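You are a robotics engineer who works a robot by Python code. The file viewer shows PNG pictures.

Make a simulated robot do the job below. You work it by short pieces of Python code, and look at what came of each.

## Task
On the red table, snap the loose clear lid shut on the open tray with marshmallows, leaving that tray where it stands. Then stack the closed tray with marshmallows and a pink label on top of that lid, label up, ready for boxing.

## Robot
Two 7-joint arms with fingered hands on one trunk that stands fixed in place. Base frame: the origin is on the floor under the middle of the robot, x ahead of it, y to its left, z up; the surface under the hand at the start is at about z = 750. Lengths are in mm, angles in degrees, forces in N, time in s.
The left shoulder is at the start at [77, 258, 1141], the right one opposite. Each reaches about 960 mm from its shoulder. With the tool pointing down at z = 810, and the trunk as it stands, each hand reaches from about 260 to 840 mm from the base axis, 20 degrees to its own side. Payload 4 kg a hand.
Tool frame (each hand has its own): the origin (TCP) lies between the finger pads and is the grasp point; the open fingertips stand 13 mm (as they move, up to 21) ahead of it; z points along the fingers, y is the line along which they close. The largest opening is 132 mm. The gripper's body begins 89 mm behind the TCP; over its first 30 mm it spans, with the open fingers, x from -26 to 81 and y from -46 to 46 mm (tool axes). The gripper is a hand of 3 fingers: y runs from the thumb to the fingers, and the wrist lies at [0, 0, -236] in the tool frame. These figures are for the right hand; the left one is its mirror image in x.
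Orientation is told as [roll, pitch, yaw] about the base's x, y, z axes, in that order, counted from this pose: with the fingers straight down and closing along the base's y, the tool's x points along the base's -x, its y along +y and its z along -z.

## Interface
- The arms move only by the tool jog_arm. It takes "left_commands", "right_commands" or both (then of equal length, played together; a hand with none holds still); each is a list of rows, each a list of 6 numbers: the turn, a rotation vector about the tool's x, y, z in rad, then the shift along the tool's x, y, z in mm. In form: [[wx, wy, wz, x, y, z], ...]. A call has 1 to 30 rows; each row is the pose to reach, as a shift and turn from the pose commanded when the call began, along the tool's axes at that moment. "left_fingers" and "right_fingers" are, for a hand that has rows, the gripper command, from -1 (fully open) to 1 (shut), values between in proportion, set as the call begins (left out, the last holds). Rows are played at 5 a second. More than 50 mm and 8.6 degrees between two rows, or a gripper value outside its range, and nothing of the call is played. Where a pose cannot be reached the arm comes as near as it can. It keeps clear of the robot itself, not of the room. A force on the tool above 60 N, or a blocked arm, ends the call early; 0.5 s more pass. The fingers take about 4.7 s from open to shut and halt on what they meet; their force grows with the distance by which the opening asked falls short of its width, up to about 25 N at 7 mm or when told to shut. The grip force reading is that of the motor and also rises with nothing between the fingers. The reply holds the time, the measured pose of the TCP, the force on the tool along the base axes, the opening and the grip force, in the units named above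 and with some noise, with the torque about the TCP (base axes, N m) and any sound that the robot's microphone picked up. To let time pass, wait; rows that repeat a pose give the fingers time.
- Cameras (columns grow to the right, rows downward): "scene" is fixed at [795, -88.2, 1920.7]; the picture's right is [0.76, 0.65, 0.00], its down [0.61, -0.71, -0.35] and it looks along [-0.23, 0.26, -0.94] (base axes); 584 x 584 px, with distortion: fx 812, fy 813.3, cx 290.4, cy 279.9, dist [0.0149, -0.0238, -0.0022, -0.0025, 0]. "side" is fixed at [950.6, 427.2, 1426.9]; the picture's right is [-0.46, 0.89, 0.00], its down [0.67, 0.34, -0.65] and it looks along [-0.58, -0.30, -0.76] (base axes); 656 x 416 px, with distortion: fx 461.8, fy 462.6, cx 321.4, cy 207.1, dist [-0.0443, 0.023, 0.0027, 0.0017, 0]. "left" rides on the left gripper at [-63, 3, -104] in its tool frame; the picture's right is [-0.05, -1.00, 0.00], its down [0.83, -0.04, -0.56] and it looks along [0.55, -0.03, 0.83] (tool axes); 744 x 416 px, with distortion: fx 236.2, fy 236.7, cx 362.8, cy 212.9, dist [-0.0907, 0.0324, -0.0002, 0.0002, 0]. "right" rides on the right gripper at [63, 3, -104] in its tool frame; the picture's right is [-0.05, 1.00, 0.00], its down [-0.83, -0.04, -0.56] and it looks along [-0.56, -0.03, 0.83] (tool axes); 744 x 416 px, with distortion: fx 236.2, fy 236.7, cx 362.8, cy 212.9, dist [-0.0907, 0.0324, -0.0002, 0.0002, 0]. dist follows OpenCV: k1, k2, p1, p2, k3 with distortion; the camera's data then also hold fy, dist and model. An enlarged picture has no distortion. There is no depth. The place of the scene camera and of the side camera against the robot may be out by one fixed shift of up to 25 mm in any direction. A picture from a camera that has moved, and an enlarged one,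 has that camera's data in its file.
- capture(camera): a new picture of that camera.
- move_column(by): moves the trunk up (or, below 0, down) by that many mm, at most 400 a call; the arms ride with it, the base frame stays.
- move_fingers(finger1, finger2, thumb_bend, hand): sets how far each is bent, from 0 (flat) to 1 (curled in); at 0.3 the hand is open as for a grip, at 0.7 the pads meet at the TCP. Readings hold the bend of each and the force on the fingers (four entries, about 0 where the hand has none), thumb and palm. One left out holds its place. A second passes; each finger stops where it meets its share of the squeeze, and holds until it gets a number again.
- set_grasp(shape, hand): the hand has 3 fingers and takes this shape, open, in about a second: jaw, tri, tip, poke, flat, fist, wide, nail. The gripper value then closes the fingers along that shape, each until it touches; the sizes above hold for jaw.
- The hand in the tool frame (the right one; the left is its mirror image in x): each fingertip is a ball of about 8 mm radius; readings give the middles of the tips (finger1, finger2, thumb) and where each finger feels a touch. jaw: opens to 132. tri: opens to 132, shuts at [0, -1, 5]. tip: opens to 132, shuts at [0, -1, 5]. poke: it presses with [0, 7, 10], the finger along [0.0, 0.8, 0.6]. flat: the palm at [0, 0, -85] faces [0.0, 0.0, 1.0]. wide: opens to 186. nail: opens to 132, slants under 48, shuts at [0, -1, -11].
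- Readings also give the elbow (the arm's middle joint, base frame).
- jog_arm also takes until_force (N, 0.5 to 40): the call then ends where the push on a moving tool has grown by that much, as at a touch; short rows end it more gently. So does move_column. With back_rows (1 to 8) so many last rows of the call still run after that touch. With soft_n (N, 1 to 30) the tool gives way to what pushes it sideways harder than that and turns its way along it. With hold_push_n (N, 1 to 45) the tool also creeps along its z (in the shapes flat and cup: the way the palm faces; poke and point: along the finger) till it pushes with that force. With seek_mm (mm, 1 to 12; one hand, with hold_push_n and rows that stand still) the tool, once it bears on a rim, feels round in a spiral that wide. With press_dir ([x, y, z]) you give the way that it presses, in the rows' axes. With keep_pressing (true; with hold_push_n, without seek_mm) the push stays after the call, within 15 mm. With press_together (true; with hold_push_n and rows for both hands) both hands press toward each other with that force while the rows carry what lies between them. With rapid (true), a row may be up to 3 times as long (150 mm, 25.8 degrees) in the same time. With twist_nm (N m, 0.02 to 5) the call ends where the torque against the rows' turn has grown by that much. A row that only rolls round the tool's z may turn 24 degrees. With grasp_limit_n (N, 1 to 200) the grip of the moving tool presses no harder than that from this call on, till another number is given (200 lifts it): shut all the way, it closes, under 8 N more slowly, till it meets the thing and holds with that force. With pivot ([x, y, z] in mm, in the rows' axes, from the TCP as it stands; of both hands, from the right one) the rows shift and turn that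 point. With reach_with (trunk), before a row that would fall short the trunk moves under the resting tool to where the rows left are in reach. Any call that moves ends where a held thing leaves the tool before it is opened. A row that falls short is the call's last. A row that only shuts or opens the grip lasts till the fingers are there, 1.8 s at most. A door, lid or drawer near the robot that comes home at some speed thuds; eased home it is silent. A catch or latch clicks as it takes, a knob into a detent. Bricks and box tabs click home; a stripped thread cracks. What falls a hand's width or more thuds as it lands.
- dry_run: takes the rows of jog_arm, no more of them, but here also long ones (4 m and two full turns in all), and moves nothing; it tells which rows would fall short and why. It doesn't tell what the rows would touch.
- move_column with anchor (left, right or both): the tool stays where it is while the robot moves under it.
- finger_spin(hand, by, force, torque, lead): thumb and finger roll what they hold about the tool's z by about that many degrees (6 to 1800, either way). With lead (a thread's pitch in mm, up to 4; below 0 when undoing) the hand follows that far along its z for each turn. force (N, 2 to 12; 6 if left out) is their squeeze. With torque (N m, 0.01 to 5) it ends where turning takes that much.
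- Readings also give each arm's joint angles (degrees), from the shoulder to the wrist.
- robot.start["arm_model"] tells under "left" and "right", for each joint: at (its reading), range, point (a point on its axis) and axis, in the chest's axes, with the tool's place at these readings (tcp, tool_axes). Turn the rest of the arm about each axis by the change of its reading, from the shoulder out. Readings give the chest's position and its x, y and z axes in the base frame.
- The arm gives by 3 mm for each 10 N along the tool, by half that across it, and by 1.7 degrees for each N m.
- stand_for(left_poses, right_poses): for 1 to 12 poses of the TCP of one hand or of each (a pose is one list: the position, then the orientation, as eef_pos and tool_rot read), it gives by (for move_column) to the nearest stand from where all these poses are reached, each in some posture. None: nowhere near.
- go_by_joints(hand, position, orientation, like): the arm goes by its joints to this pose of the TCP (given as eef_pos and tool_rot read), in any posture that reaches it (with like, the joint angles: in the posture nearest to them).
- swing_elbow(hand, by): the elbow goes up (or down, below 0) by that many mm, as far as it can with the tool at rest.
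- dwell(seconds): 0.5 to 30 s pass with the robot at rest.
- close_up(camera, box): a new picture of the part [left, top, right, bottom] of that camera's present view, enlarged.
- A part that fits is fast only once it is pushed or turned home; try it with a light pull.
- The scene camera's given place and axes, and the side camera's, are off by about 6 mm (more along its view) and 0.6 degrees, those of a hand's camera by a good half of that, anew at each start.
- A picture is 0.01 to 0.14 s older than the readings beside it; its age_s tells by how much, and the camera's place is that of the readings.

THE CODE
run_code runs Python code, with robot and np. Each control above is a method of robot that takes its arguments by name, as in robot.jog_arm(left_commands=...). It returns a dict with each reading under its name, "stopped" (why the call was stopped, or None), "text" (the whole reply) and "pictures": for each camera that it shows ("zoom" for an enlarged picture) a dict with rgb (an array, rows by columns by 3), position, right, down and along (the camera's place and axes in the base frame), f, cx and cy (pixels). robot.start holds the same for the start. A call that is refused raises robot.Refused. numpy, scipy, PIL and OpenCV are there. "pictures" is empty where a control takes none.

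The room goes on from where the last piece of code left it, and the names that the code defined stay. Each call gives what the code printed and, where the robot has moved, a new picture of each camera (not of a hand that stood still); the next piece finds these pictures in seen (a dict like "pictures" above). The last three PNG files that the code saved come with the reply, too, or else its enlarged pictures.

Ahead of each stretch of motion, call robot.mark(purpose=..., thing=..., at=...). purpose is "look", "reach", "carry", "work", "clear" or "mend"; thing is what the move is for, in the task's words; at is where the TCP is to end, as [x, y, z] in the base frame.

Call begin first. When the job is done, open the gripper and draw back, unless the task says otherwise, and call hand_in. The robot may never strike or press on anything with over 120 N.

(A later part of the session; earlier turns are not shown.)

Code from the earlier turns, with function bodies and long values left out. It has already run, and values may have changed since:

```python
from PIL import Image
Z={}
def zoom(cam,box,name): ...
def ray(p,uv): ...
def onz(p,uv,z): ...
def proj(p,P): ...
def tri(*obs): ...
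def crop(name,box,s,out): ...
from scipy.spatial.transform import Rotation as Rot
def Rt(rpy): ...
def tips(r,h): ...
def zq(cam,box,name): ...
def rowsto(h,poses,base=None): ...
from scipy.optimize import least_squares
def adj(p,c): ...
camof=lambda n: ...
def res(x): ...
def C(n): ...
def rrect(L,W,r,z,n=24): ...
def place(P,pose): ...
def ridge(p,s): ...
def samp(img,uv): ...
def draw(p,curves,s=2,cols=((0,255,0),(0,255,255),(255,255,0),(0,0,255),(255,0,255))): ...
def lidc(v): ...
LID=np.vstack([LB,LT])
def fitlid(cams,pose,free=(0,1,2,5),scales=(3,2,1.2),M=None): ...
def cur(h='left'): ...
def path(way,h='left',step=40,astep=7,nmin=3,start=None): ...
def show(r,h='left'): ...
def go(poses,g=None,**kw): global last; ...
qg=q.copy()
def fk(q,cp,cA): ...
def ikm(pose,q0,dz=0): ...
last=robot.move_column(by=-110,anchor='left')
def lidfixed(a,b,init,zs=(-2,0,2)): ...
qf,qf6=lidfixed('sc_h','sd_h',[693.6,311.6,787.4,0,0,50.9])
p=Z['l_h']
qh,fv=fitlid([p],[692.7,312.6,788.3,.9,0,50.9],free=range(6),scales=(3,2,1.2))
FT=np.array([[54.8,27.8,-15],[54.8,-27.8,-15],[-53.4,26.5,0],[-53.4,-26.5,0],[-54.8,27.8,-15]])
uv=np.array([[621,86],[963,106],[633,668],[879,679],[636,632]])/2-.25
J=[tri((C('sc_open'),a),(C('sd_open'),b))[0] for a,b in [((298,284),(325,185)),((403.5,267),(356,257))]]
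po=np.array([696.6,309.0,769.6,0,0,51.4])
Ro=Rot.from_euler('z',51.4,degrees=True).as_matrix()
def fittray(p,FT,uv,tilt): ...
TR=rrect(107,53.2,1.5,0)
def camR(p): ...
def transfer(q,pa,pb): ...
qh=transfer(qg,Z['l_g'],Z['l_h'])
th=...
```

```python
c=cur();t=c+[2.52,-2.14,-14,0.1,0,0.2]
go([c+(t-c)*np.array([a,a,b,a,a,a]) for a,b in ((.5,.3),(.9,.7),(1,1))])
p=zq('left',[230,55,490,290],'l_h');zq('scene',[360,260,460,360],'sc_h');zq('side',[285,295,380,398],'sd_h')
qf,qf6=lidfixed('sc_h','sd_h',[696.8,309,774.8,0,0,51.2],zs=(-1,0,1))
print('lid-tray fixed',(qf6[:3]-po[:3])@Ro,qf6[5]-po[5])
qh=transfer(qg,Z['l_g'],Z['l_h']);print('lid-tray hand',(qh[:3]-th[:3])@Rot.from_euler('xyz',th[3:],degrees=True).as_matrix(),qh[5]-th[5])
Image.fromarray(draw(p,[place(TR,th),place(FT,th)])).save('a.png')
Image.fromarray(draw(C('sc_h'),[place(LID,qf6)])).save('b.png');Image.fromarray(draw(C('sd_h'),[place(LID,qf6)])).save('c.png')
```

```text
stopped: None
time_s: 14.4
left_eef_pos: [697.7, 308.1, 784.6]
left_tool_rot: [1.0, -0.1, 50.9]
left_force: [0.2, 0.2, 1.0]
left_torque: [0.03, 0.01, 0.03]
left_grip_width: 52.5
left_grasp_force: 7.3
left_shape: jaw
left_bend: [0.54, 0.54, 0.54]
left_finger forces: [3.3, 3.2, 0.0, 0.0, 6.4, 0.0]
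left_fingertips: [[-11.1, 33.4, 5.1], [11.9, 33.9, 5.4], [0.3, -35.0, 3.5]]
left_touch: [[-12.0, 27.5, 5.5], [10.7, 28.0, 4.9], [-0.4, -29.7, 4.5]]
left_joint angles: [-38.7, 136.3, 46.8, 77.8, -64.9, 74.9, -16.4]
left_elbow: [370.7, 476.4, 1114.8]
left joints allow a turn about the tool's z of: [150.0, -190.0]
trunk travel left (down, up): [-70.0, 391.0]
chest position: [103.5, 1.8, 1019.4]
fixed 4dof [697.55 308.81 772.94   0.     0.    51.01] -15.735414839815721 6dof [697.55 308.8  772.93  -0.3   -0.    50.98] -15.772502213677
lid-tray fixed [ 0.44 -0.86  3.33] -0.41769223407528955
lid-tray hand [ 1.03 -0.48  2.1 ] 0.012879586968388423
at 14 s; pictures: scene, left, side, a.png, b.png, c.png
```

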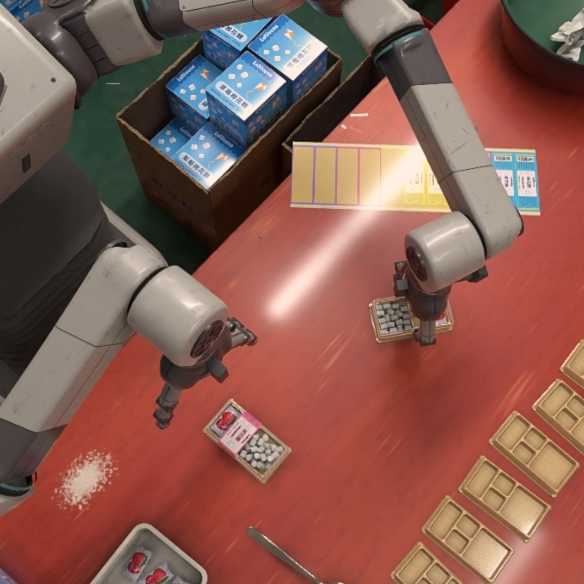

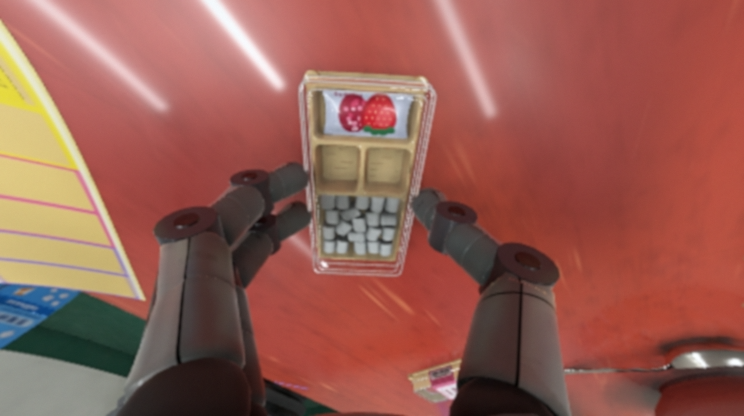

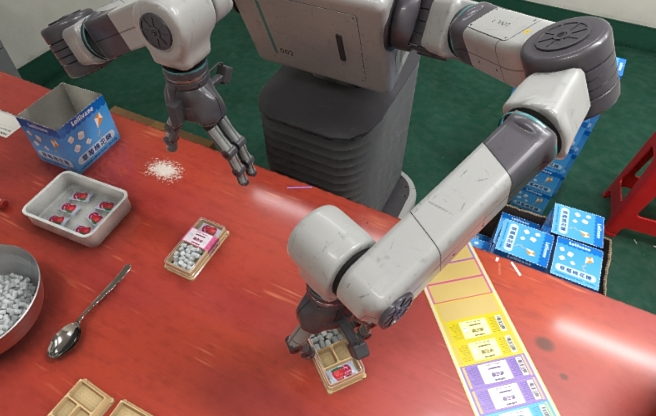

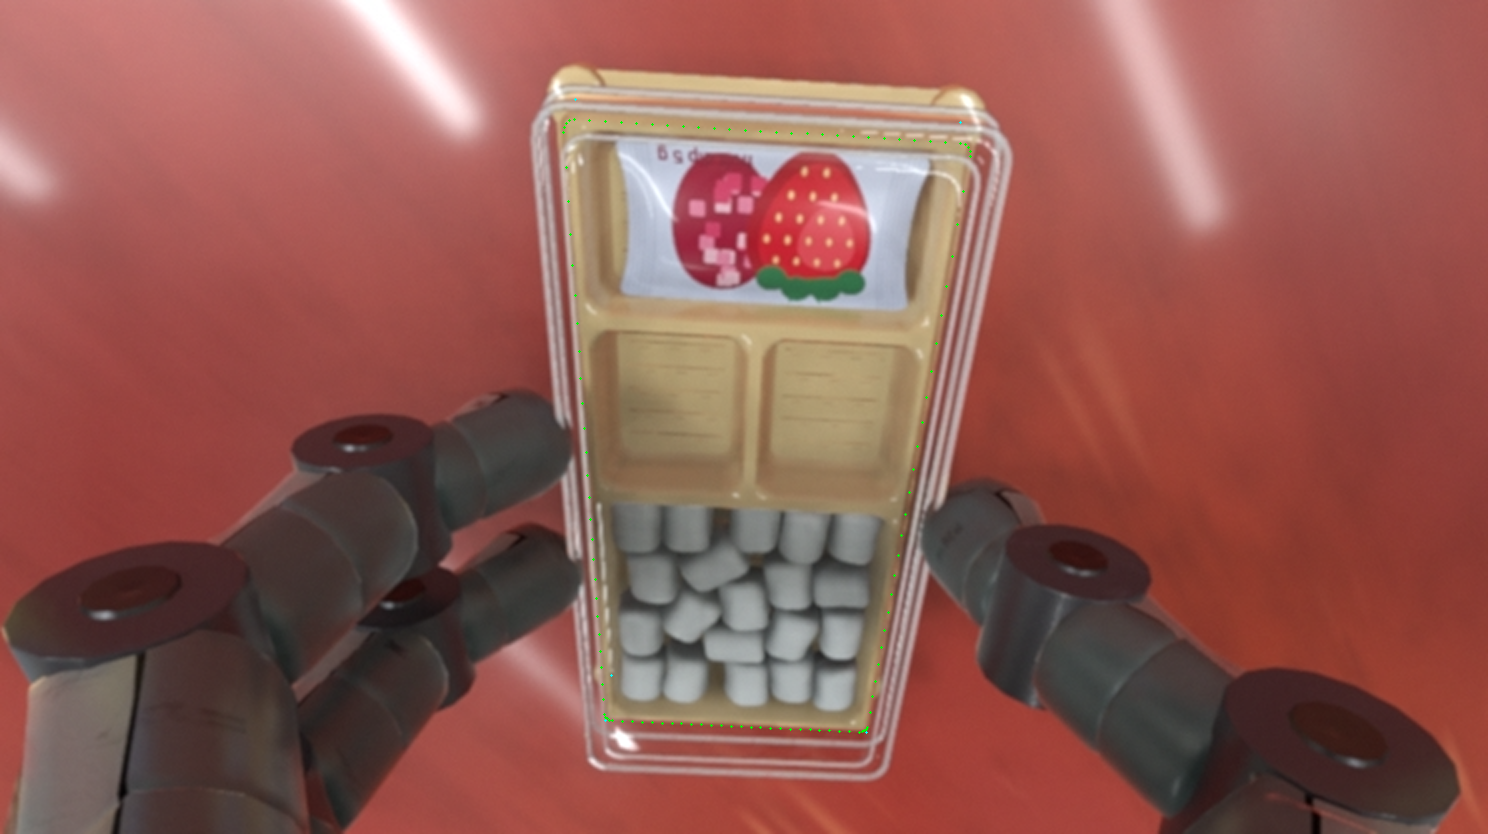

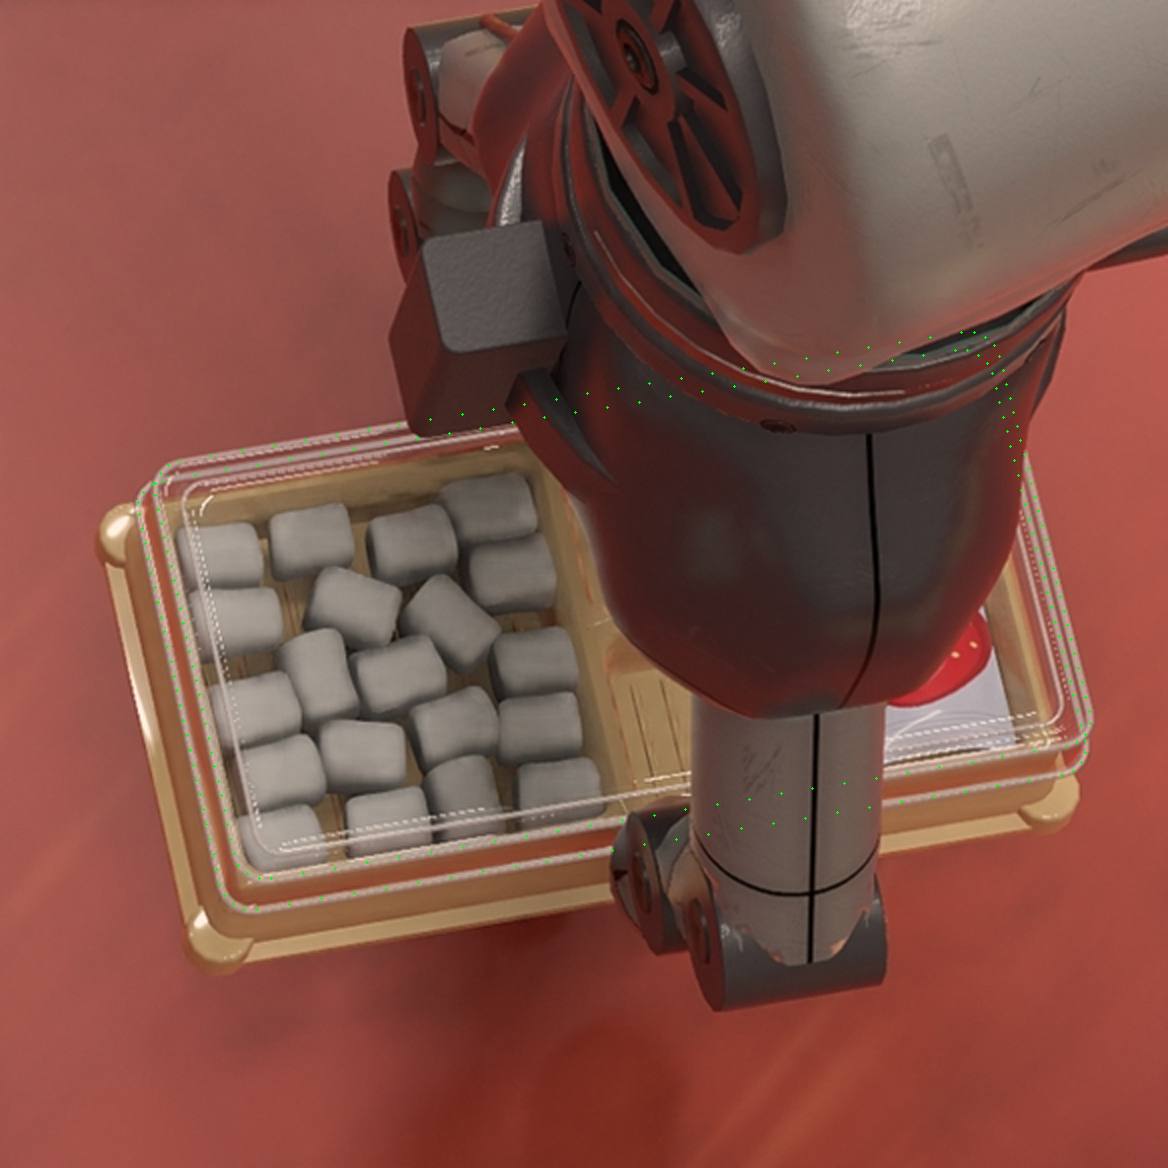

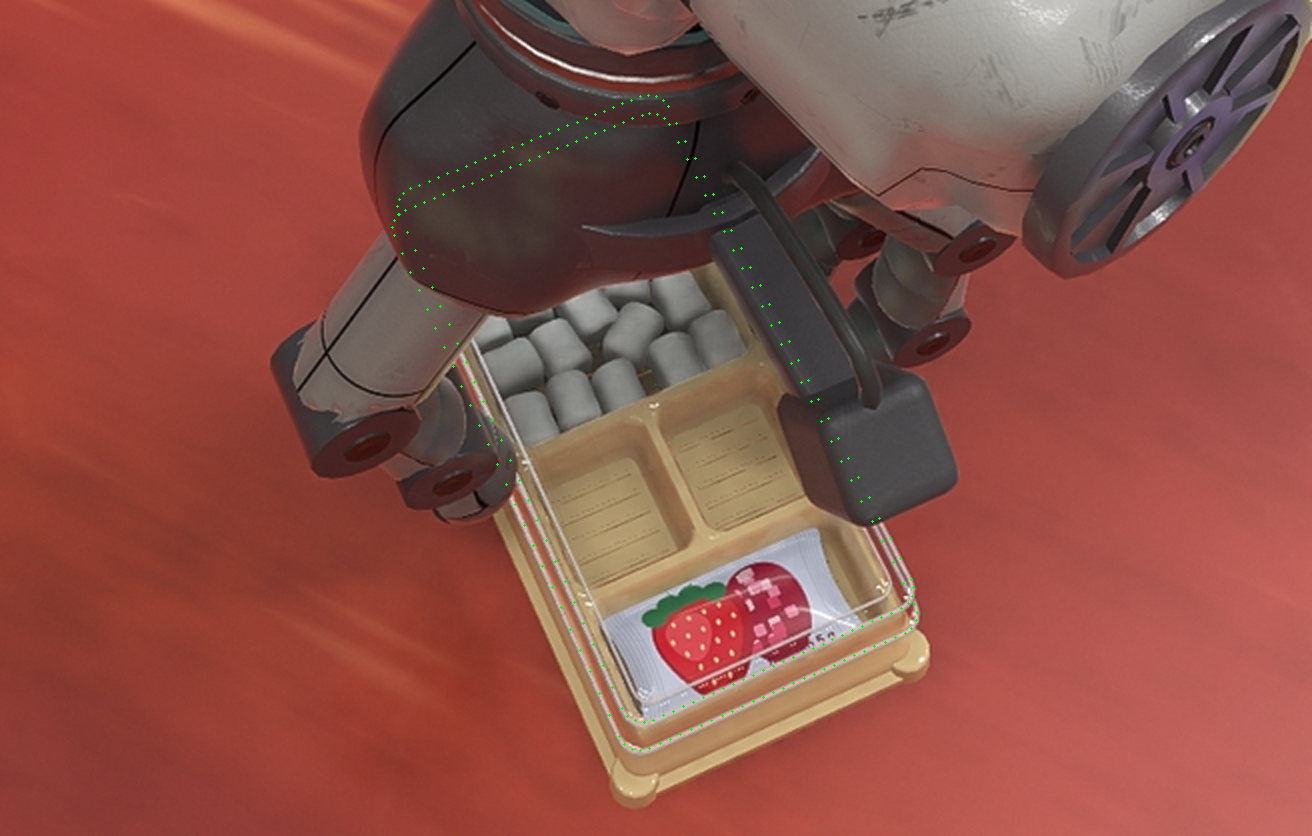

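```python
robot.mark(purpose='carry',thing='loose clear lid',at=[696.8,308.1,775])
c=cur()
P=[c+[-0.85,0,-z,0,0,.2] for z in [0.6,1.5,2.5,3.5,4.5,5.5,6.3,7.1,7.9,8.7,9.5,10.3,11.1,11.9,12.7]]
go(P,until_force=4)
def check(z,zs=(-2,-1,0,1,2)):
    global qf,qf6
    p=zq('left',[230,55,490,290],'l_h');zq('scene',[360,260,460,360],'sc_h');zq('side',[285,295,380,398],'sd_h')
    qf,qf6=lidfixed('sc_h','sd_h',[696.7,309,z,0,0,51.2],zs=zs)
    print('lid-tray fixed',(qf6[:3]-po[:3])@Ro,qf6[5]-po[5])
    Image.fromarray(draw(p,[])).save('a.png')
    F4=place(np.array([[a*54.8,b*27.8,-15] for a in (1,-1) for b in (1,-1)]),po)
    Image.fromarray(draw(C('sc_h'),[place(LID,qf6),F4])).save('b.png');Image.fromarray(draw(C('sd_h'),[place(LID,qf6),F4])).save('c.png')
check(cur()[2]-11.7)
```

```text
stopped: None
time_s: 17.6
left_eef_pos: [695.3, 308.4, 773.6]
left_tool_rot: [1.0, -0.1, 51.4]
left_force: [-0.6, 0.6, 3.2]
left_torque: [0.0, 0.04, -0.03]
left_grip_width: 52.5
left_grasp_force: 7.6
left_shape: jaw
left_bend: [0.54, 0.54, 0.54]
left_finger forces: [3.6, 3.5, 0.0, 0.0, 6.6, 0.0]
left_fingertips: [[-11.1, 33.4, 5.1], [11.9, 33.9, 5.4], [0.3, -35.0, 3.5]]
left_touch: [[-12.2, 27.0, 4.9], [11.8, 27.9, 5.6], [0.7, -29.1, 3.8]]
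left_joint angles: [-39.5, 136.2, 46.2, 78.0, -65.0, 73.6, -15.9]
left_elbow: [371.7, 475.8, 1112.5]
left joints allow a turn about the tool's z of: [150.0, -190.0]
trunk travel left (down, up): [-70.0, 391.0]
chest position: [103.1, 1.6, 1019.5]
heard: snap
fixed 4dof [696.29 309.14 761.94   0.     0.    51.54] -13.303421439682008 6dof [696.49 308.49 762.61  -1.67   1.48  52.05] -13.948661617929526
lid-tray fixed [-0.47 -0.24 -6.99] 0.6506867868413266
at 18 s; pictures: scene, left, side, a.png, b.png, c.png
```

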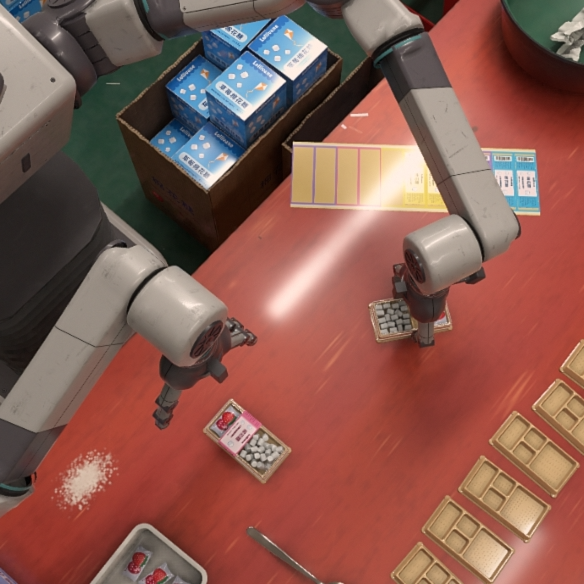

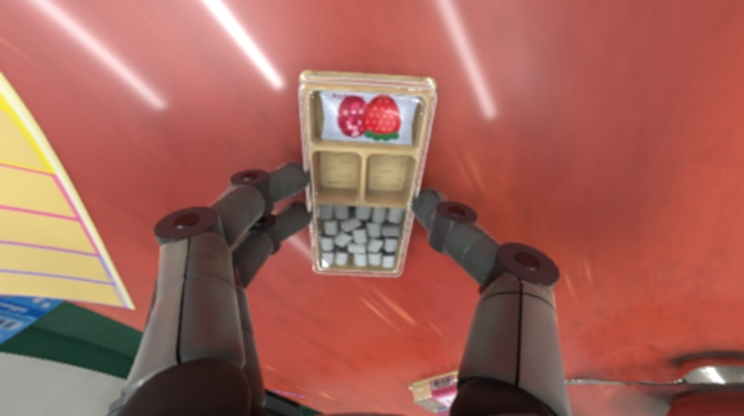

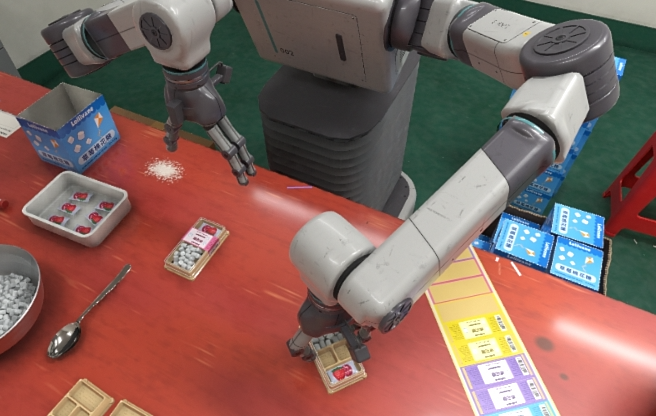

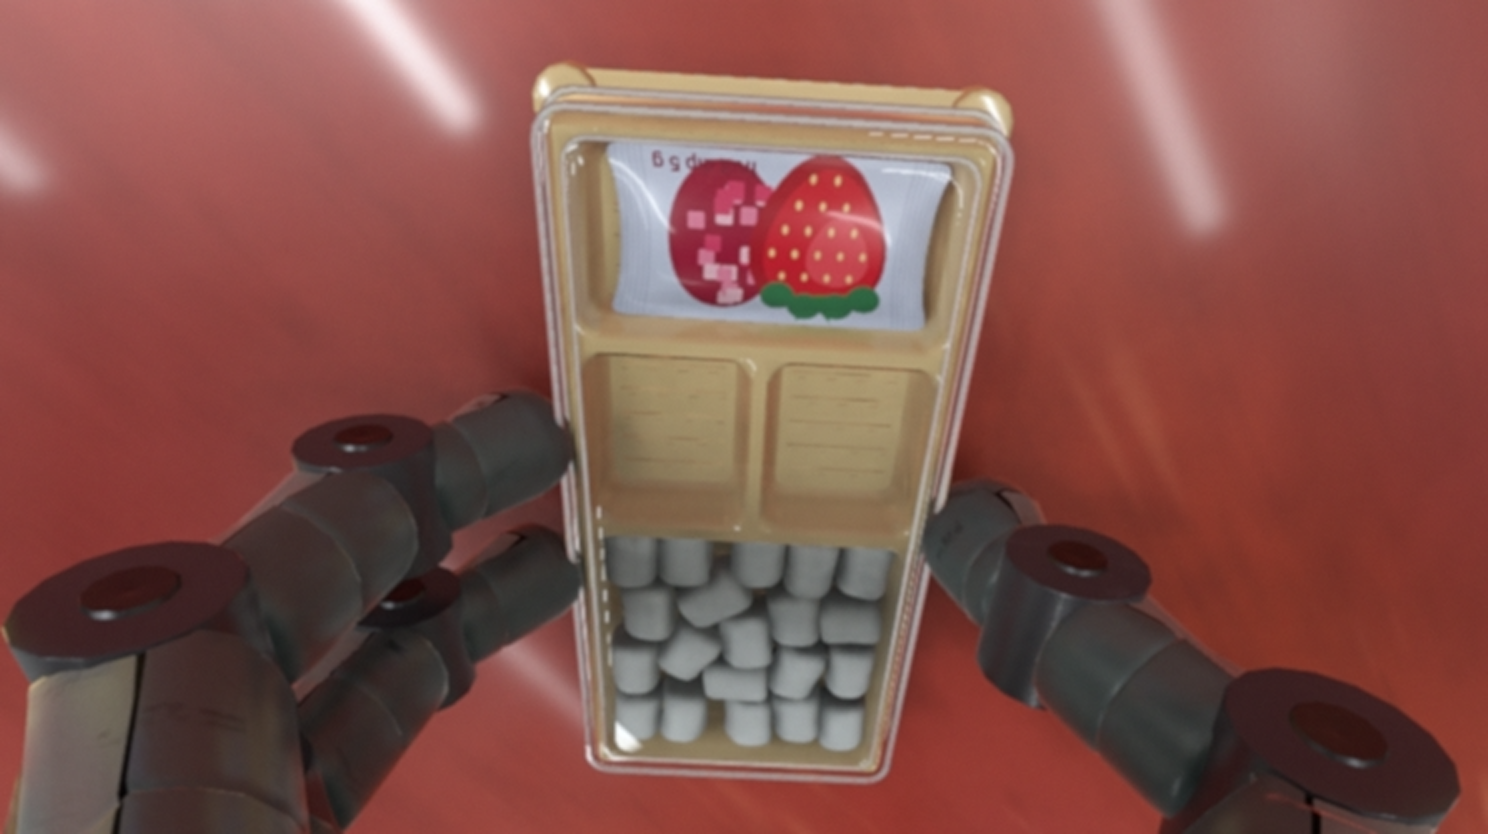

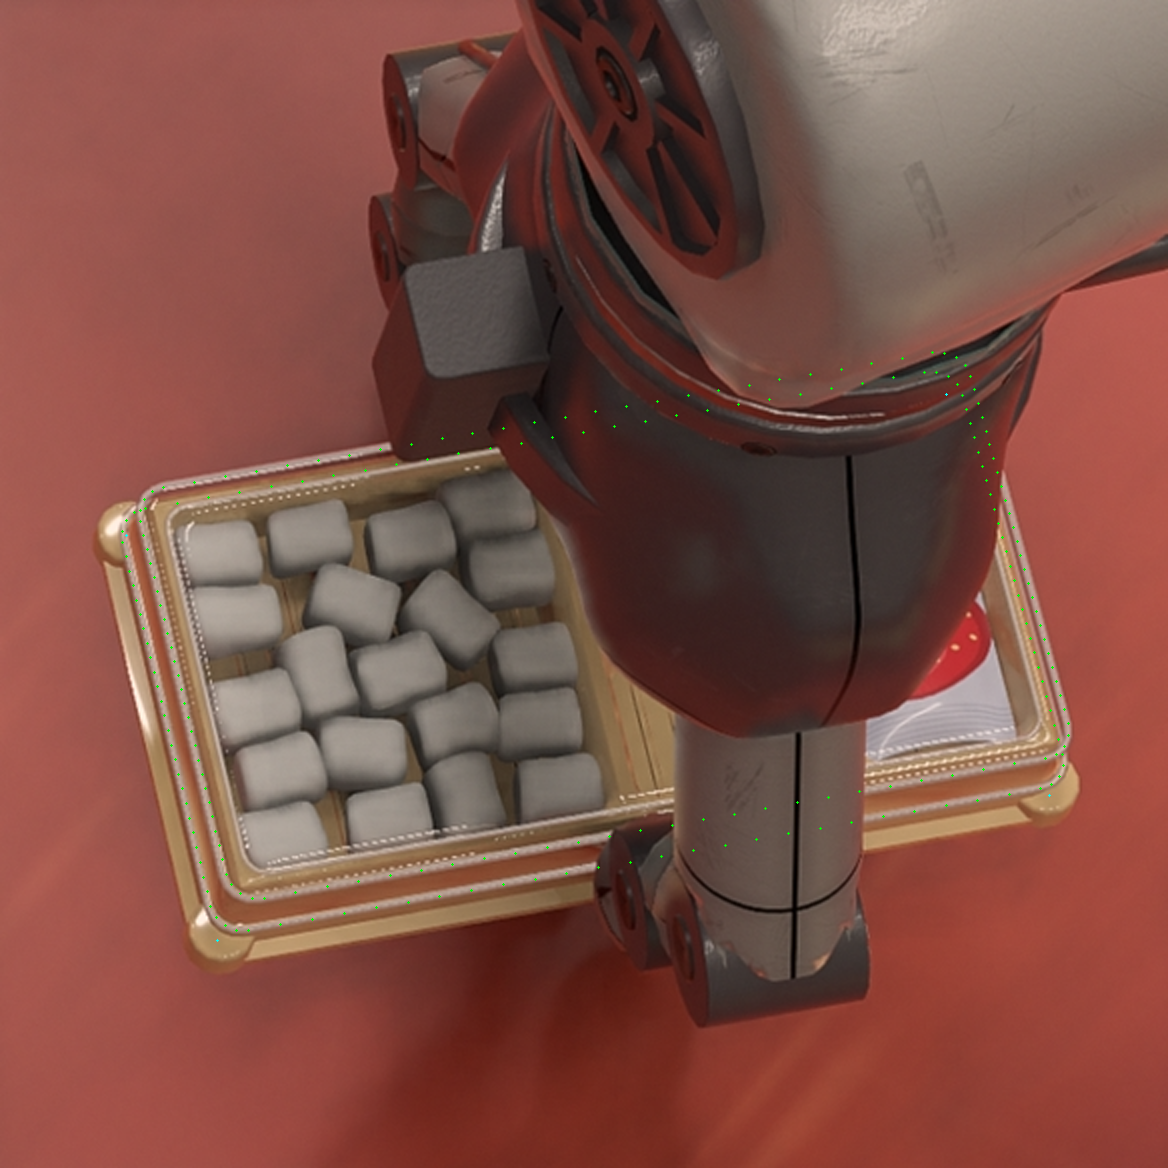

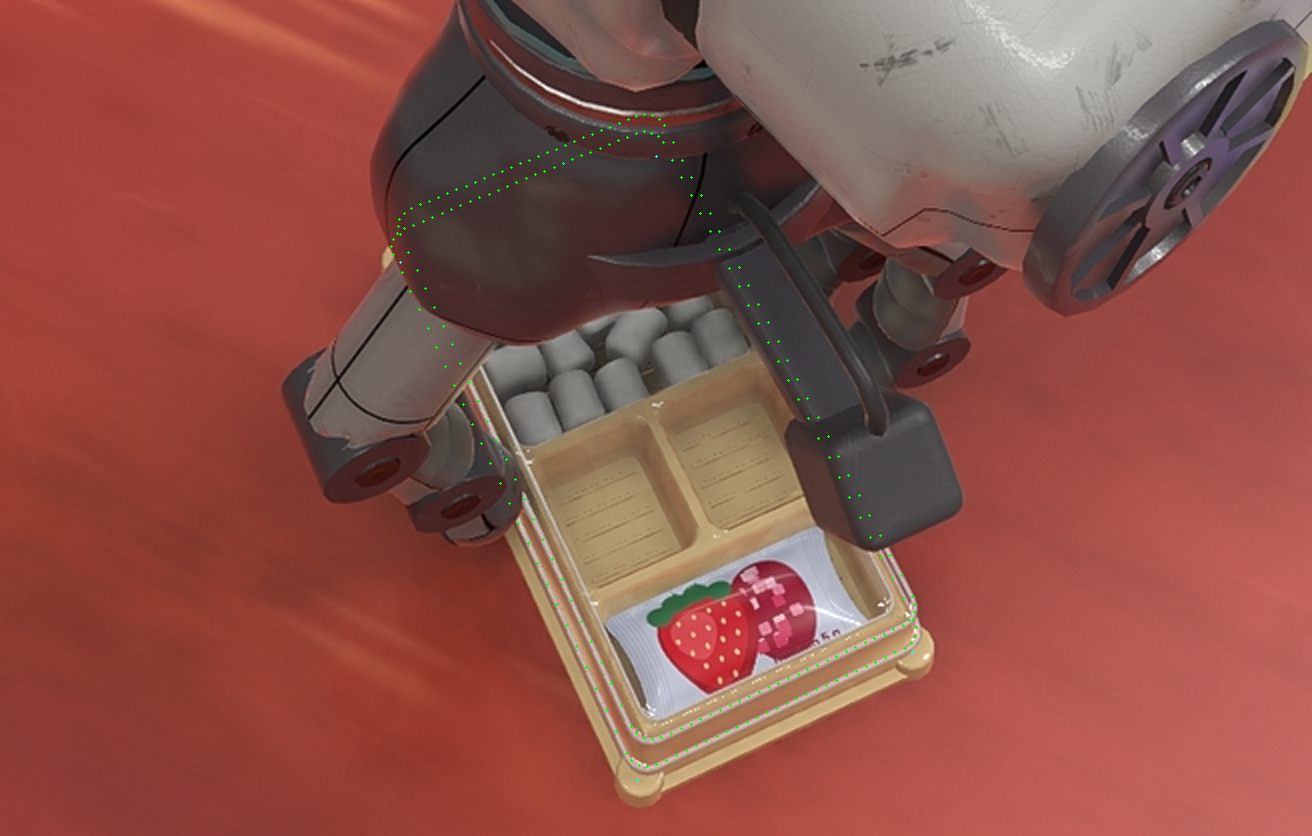

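```python
Z['l_snap']=Z['l_h'];Z['sd_snap']=Z['sd_h']
robot.mark(purpose='work',thing='clear lid on the open tray',at=[695.3,308.4,773])
last=robot.jog_arm(left_commands=[[0,0,0,0,0,z] for z in (0.8,1.6,1.6,1.6)]);show(last)
robot.mark(purpose='work',thing='clear lid on the open tray',at=[695.3,308.4,776])
last=robot.jog_arm(left_commands=[[0,0,0,0,0,-z] for z in (1.8,3.5,5.2)]);show(last)
check(cur()[2]-11.6,zs=(-1,0,1))
```

```text
stopped: None
time_s: 18.5
left_eef_pos: [695.5, 308.8, 772.1]
left_tool_rot: [1.0, -0.1, 51.4]
left_force: [0.6, 0.9, 6.7]
left_mean force: [0.24, 0.96, 5.66]
left_torque: [0.03, 0.0, 0.02]
left_grip_width: 52.5
left_grasp_force: 7.3
left_shape: jaw
left_bend: [0.54, 0.54, 0.54]
left_finger forces: [3.9, 3.7, 0.1, 0.0, 6.8, 0.0]
left_fingertips: [[-11.1, 33.4, 5.1], [11.9, 33.9, 5.4], [0.3, -35.0, 3.5]]
left_touch: [[-12.5, 28.4, 4.8], [12.3, 27.5, 5.4], [0.0, -28.2, 4.0]]
left_joint angles: [-39.6, 136.3, 46.2, 78.0, -65.0, 73.5, -15.8]
left_elbow: [372.9, 476.5, 1108.0]
left joints allow a turn about the tool's z of: [150.0, -190.0]
trunk travel left (down, up): [-70.0, 391.0]
chest position: [102.7, 1.1, 1021.0]
stopped: None
time_s: 19.5
left_eef_pos: [695.1, 307.2, 775.0]
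left_tool_rot: [1.1, -0.1, 51.4]
left_force: [0.0, -0.3, -0.2]
left_torque: [0.0, 0.0, 0.0]
left_grip_width: 52.5
left_grasp_force: 6.9
left_shape: jaw
left_bend: [0.54, 0.54, 0.54]
left_finger forces: [3.6, 3.2, 0.1, 0.0, 6.7, 0.0]
left_fingertips: [[-11.1, 33.4, 5.1], [11.9, 33.9, 5.4], [0.3, -35.0, 3.5]]
left_touch: [[-12.3, 27.9, 5.1], [11.5, 28.1, 5.4], [-0.6, -29.4, 4.3]]
left_joint angles: [-39.2, 136.3, 46.2, 78.1, -64.9, 73.8, -15.8]
left_elbow: [371.6, 474.6, 1114.7]
left joints allow a turn about the tool's z of: [150.0, -190.0]
trunk travel left (down, up): [-70.0, 391.0]
chest position: [103.0, 0.8, 1019.4]
fixed 4dof [696.5  308.61 763.3    0.     0.    51.55] -13.207199149150558 6dof [696.65 307.94 764.21  -1.31   1.75  52.04] -13.495004299117587
lid-tray fixed [-0.8  -0.7  -5.39] 0.6439647746904242
at 19 s; pictures: scene, side, a.png, b.png, c.png
```

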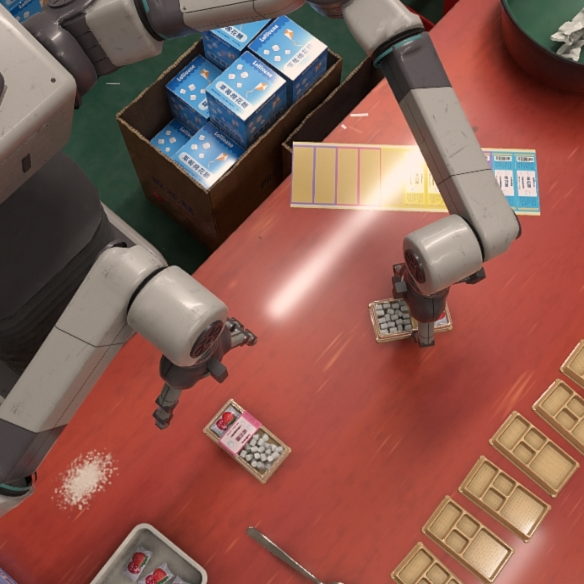

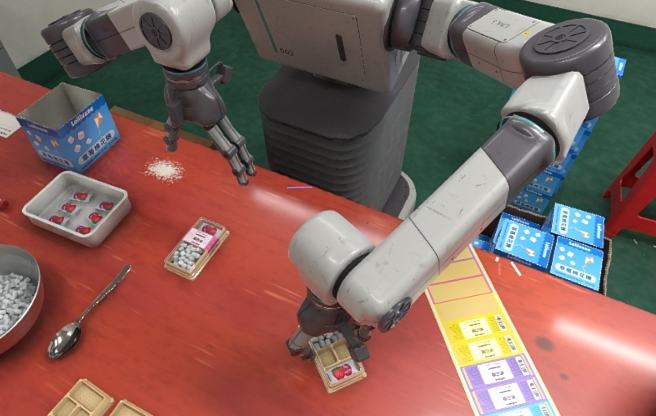

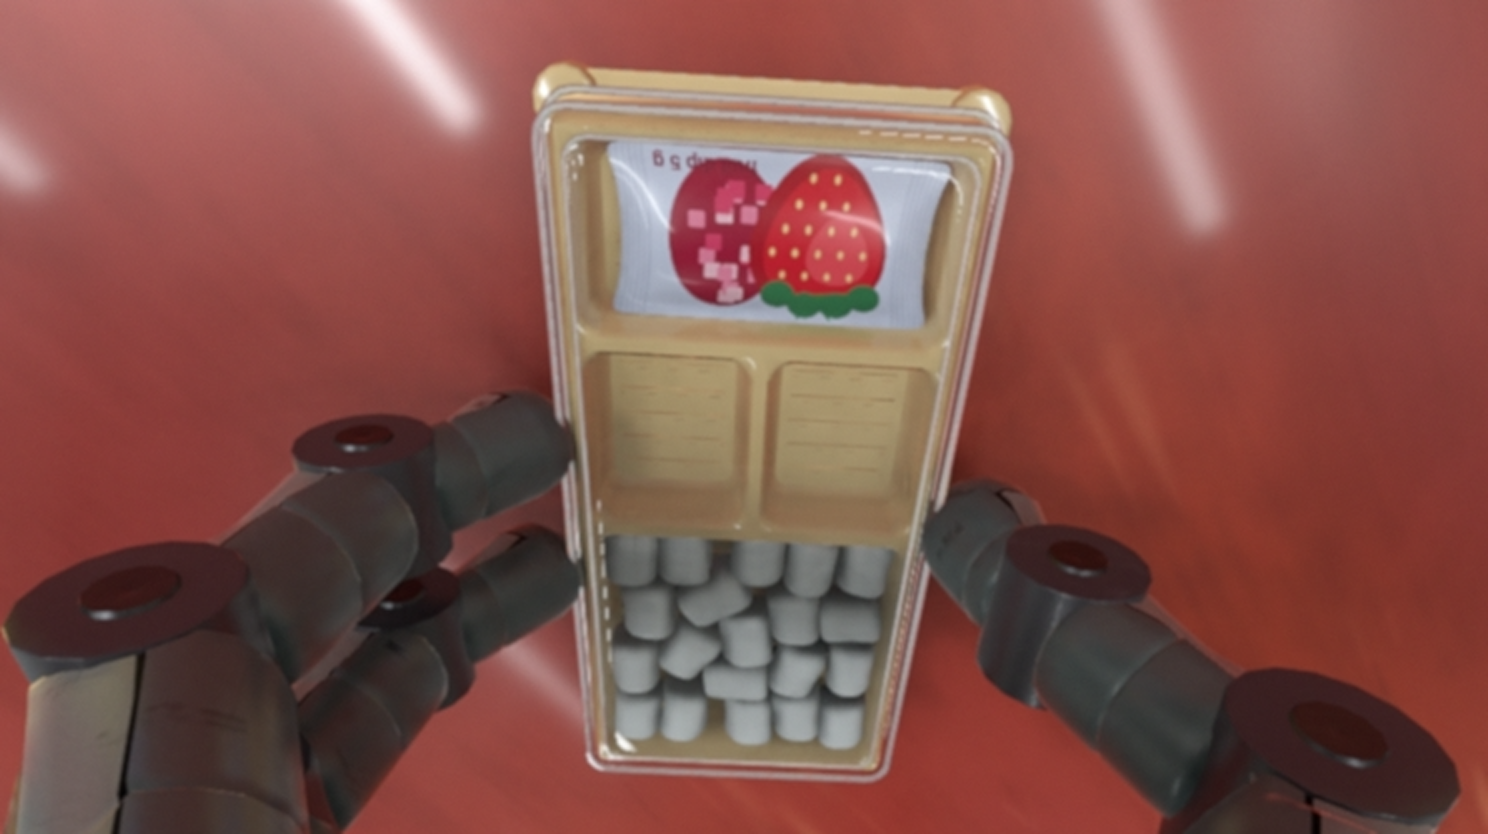

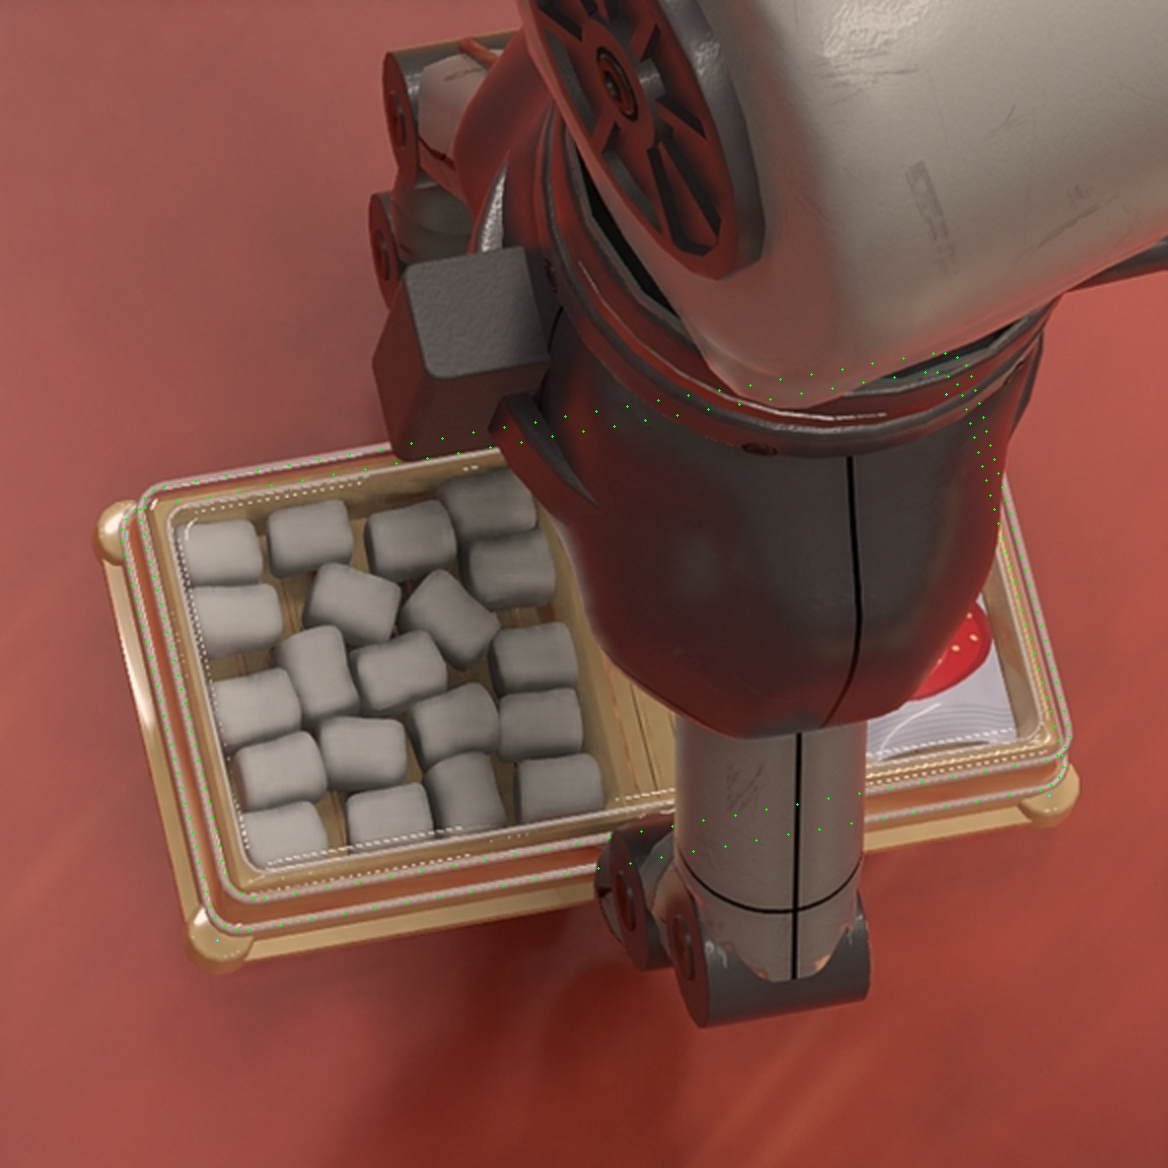

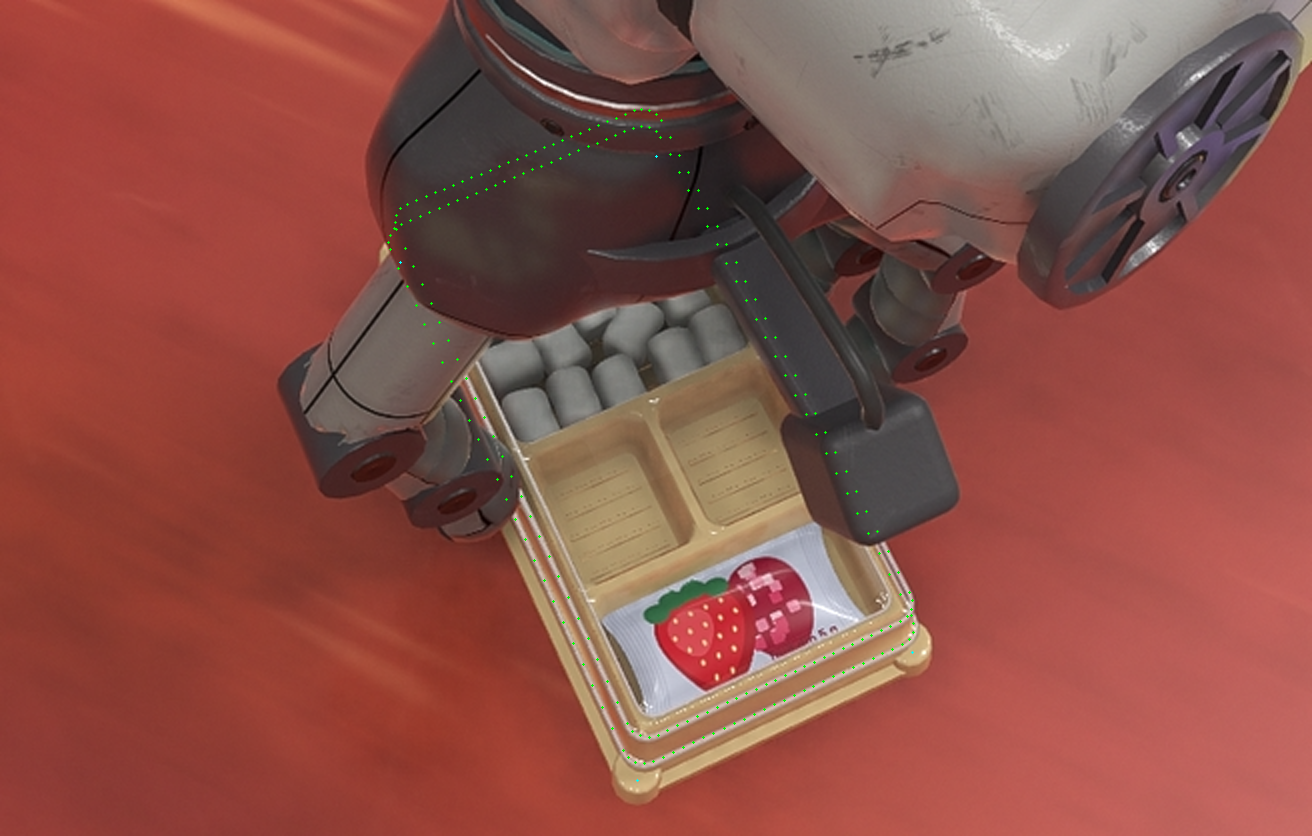

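```python
cp=np.array(last['chest position']);cA=last['chest axes'];qn=np.array(last['left_joint angles'])
print(fk(qn,cp,cA)[0],cur(),cur('right'))
for pose in ([635.8,9.7,768,0,0,1],[635.8,9.7,768,10,0,1],[696,309,800,0,0,51]):
    print(pose,*ikm(np.array(pose,float),qn),*ikm(np.array(pose,float),np.array([95,30,-70,80,-85,90,-30.])))
RR=[500,-270,960,0,0,0]
def dry(Ls,Rs=None):
    a=dict(left_commands=rowsto('left',Ls))
    a['right_commands']=rowsto('right',[RR]*len(Ls) if Rs is None else Rs)
    print(robot.dry_run(**a)['text'].split('\n')[0])
dry([[695,308,830,0,0,50],[636,10,830,0,0,0],[636,10,768,0,0,0]])
for via in ([500,400,900,0,0,20],[450,450,900,0,0,20],[400,450,950,0,0,20],[500,500,900,0,0,20],[450,300,950,0,0,20],[400,300,900,0,0,20],[500,550,850,0,0,20],[550,600,850,0,0,20]):
    print(via);dry([[695,308,830,0,0,50],via,[636,10,830,0,0,0],[636,10,768,0,0,0]])
```

```text
[692.11 305.58 779.51] [695.1 307.2 775.    1.1  -0.1  51.4] [564.6  19.7 920.6   0.    0.    0.1]
[635.8, 9.7, 768, 0, 0, 1] [-68. 160.  90.  78. -90.  90. -31. -13.] 0.0 [ 466.  343. 1005.] [ 126.   18. -110.   78.  -74.   78.  -33.   37.] 0.0 [ 461.  333. 1074.]
[635.8, 9.7, 768, 10, 0, 1] [-68. 167.  91.  73. -96.  99. -30. -20.] 0.0 [ 474.  305. 1003.] [ 129.   10. -115.   73.  -72.   83.  -32.   32.] 0.0 [ 464.  288. 1092.]
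[696, 309, 800, 0, 0, 51] [-50. 131.  67.  77. -77.  84. -15.  16.] 0.0 [ 373.  494. 1069.] [ 131.   49. -115.   77.  -75.   83.  -15.   32.] 0.0 [ 372.  493. 1074.]
left hand would fall short: row 2, 3 (row 2: joint 2 at its end (1 is at the shoulder); short by 111.0 mm and 18.0 degrees; the last pose is in reach with the trunk moved by 50.0 mm; with reach_with the robot looks for a place from which the rows are in reach)
[500, 400, 900, 0, 0, 20]
left hand would fall short: row 3, 4 (row 3: joint 2 at its end (1 is at the shoulder); short by 85.0 mm and 4.0 degrees; the last pose is in reach with the trunk moved by 50.0 mm; with reach_with the robot looks for a place from which the rows are in reach)
[450, 450, 900, 0, 0, 20]
left hand would fall short: row 3, 4 (row 3: joint 2 at its end (1 is at the shoulder); short by 83.0 mm and 4.0 degrees; the last pose is in reach with the trunk moved by 50.0 mm; with reach_with the robot looks for a place from which the rows are in reach)
[400, 450, 950, 0, 0, 20]
left hand would fall short: row 3, 4 (row 3: joint 2 at its end (1 is at the shoulder); short by 85.0 mm and 3.0 degrees; the last pose is in reach with the trunk moved by 50.0 mm; with reach_with the robot looks for a place from which the rows are in reach)
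[500, 500, 900, 0, 0, 20]
left hand would fall short: row 3, 4 (row 3: joint 2 at its end (1 is at the shoulder); short by 85.0 mm and 4.0 degrees; the last pose is in reach with the trunk moved by 50.0 mm; with reach_with the robot looks for a place from which the rows are in reach)
[450, 300, 950, 0, 0, 20]
left hand would fall short: row 3, 4 (row 3: joint 2 at its end (1 is at the shoulder); short by 89.0 mm and 5.0 degrees; the last pose is in reach with the trunk moved by 50.0 mm; with reach_with the robot looks for a place from which the rows are in reach)
[400, 300, 900, 0, 0, 20]
left hand would fall short: row 3, 4 (row 3: joint 2 at its end (1 is at the shoulder); short by 87.0 mm and 5.0 degrees; the last pose is in reach with the trunk moved by 50.0 mm; with reach_with the robot looks for a place from which the rows are in reach)
[500, 550, 850, 0, 0, 20]
left hand would fall short: row 3, 4 (row 3: joint 2 at its end (1 is at the shoulder); short by 84.0 mm and 3.0 degrees; the last pose is in reach with the trunk moved by 50.0 mm; with reach_with the robot looks for a place from which the rows are in reach)
[550, 600, 850, 0, 0, 20]
left hand would fall short: row 3, 4 (row 3: joint 2 at its end (1 is at the shoulder); short by 87.0 mm and 3.0 degrees; the last pose is in reach with the trunk moved by 50.0 mm; with reach_with the robot looks for a place from which the rows are in reach)
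at 19 s; pictures: scene, side
```

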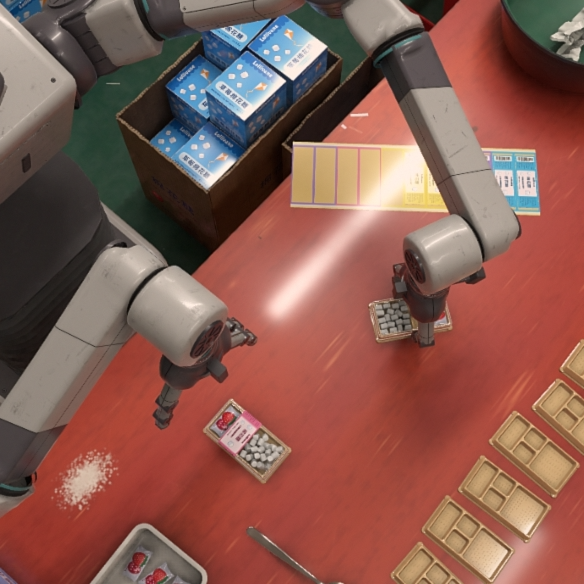

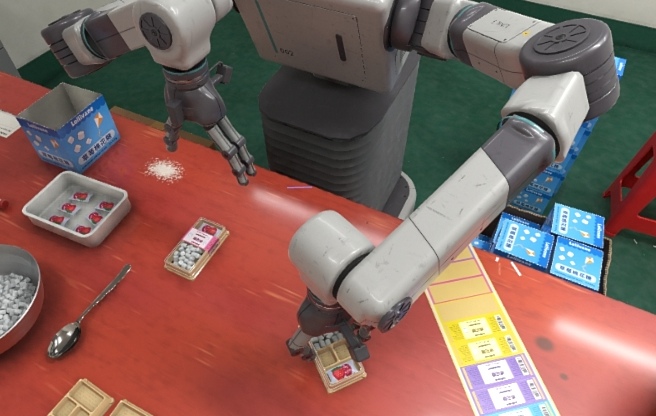

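```python
RR=[535,-190,960,0,0,0]
for lean in (18,20,22,24,27):
    print(lean,*ikm(np.array([635.8,11.5,769,0,lean,91.]),qn),*ikm(np.array([696,309,791,0,lean,141.5]),qn))
    dry([[695,308,830,0,0,55],[636,30,830,0,lean,91],[636,9,766,0,lean,91],[636,15,830,0,lean,91],[696,309,830,0,lean,141.5],[696,309,788,0,lean,141.5],[660,338,890,0,lean,141.5]])
```

```text
18 [-68. 149.  87.  85. -79.  72.  53.  -2.] 0.0 [ 443.  406. 1004.] [-40. 121.  53.  89. -71.  60.  74.  26.] 0.0 [ 318.  535. 1081.]
left hand would fall short: row 3, 4 (row 3: joint 2 at its end (1 is at the shoulder); short by 57.0 mm and 0.0 degrees; another posture of the arm reaches the last pose; with reach_with the robot looks for a place from which the rows are in reach)
20 [-67. 148.  85.  86. -77.  69.  52.  -1.] 0.0 [ 440.  411. 1008.] [-39. 120.  51.  91. -70.  58.  73.  27.] 0.0 [ 312.  539. 1081.]
left hand would fall short: row 3, 4 (row 3: joint 1, 2 at its end (1 is at the shoulder); short by 30.0 mm and 0.0 degrees; another posture of the arm reaches the last pose; with reach_with the robot looks for a place from which the rows are in reach)
22 [-66. 147.  82.  87. -74.  66.  51.   0.] 0.0 [ 437.  417. 1013.] [-38. 119.  50.  92. -69.  56.  73.  28.] 0.0 [ 306.  543. 1081.]
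left hand would fall short: row 3 (row 3: joint 1, 2 at its end (1 is at the shoulder); short by 6.0 mm and 0.0 degrees; another posture of the arm reaches the last pose; with reach_with the robot looks for a place from which the rows are in reach)
24 [-65. 146.  80.  87. -72.  63.  49.   1.] 0.0 [ 434.  422. 1017.] [-37. 118.  48.  93. -69.  53.  72.  29.] 0.0 [ 300.  547. 1081.]
every row is in reach
27 [-63. 144.  77.  88. -68.  59.  46.   3.] 0.0 [ 430.  430. 1022.] [-35. 116.  46.  94. -68.  49.  71.  31.] 0.0 [ 291.  552. 1080.]
every row is in reach
at 19 s; pictures: scene, side
```

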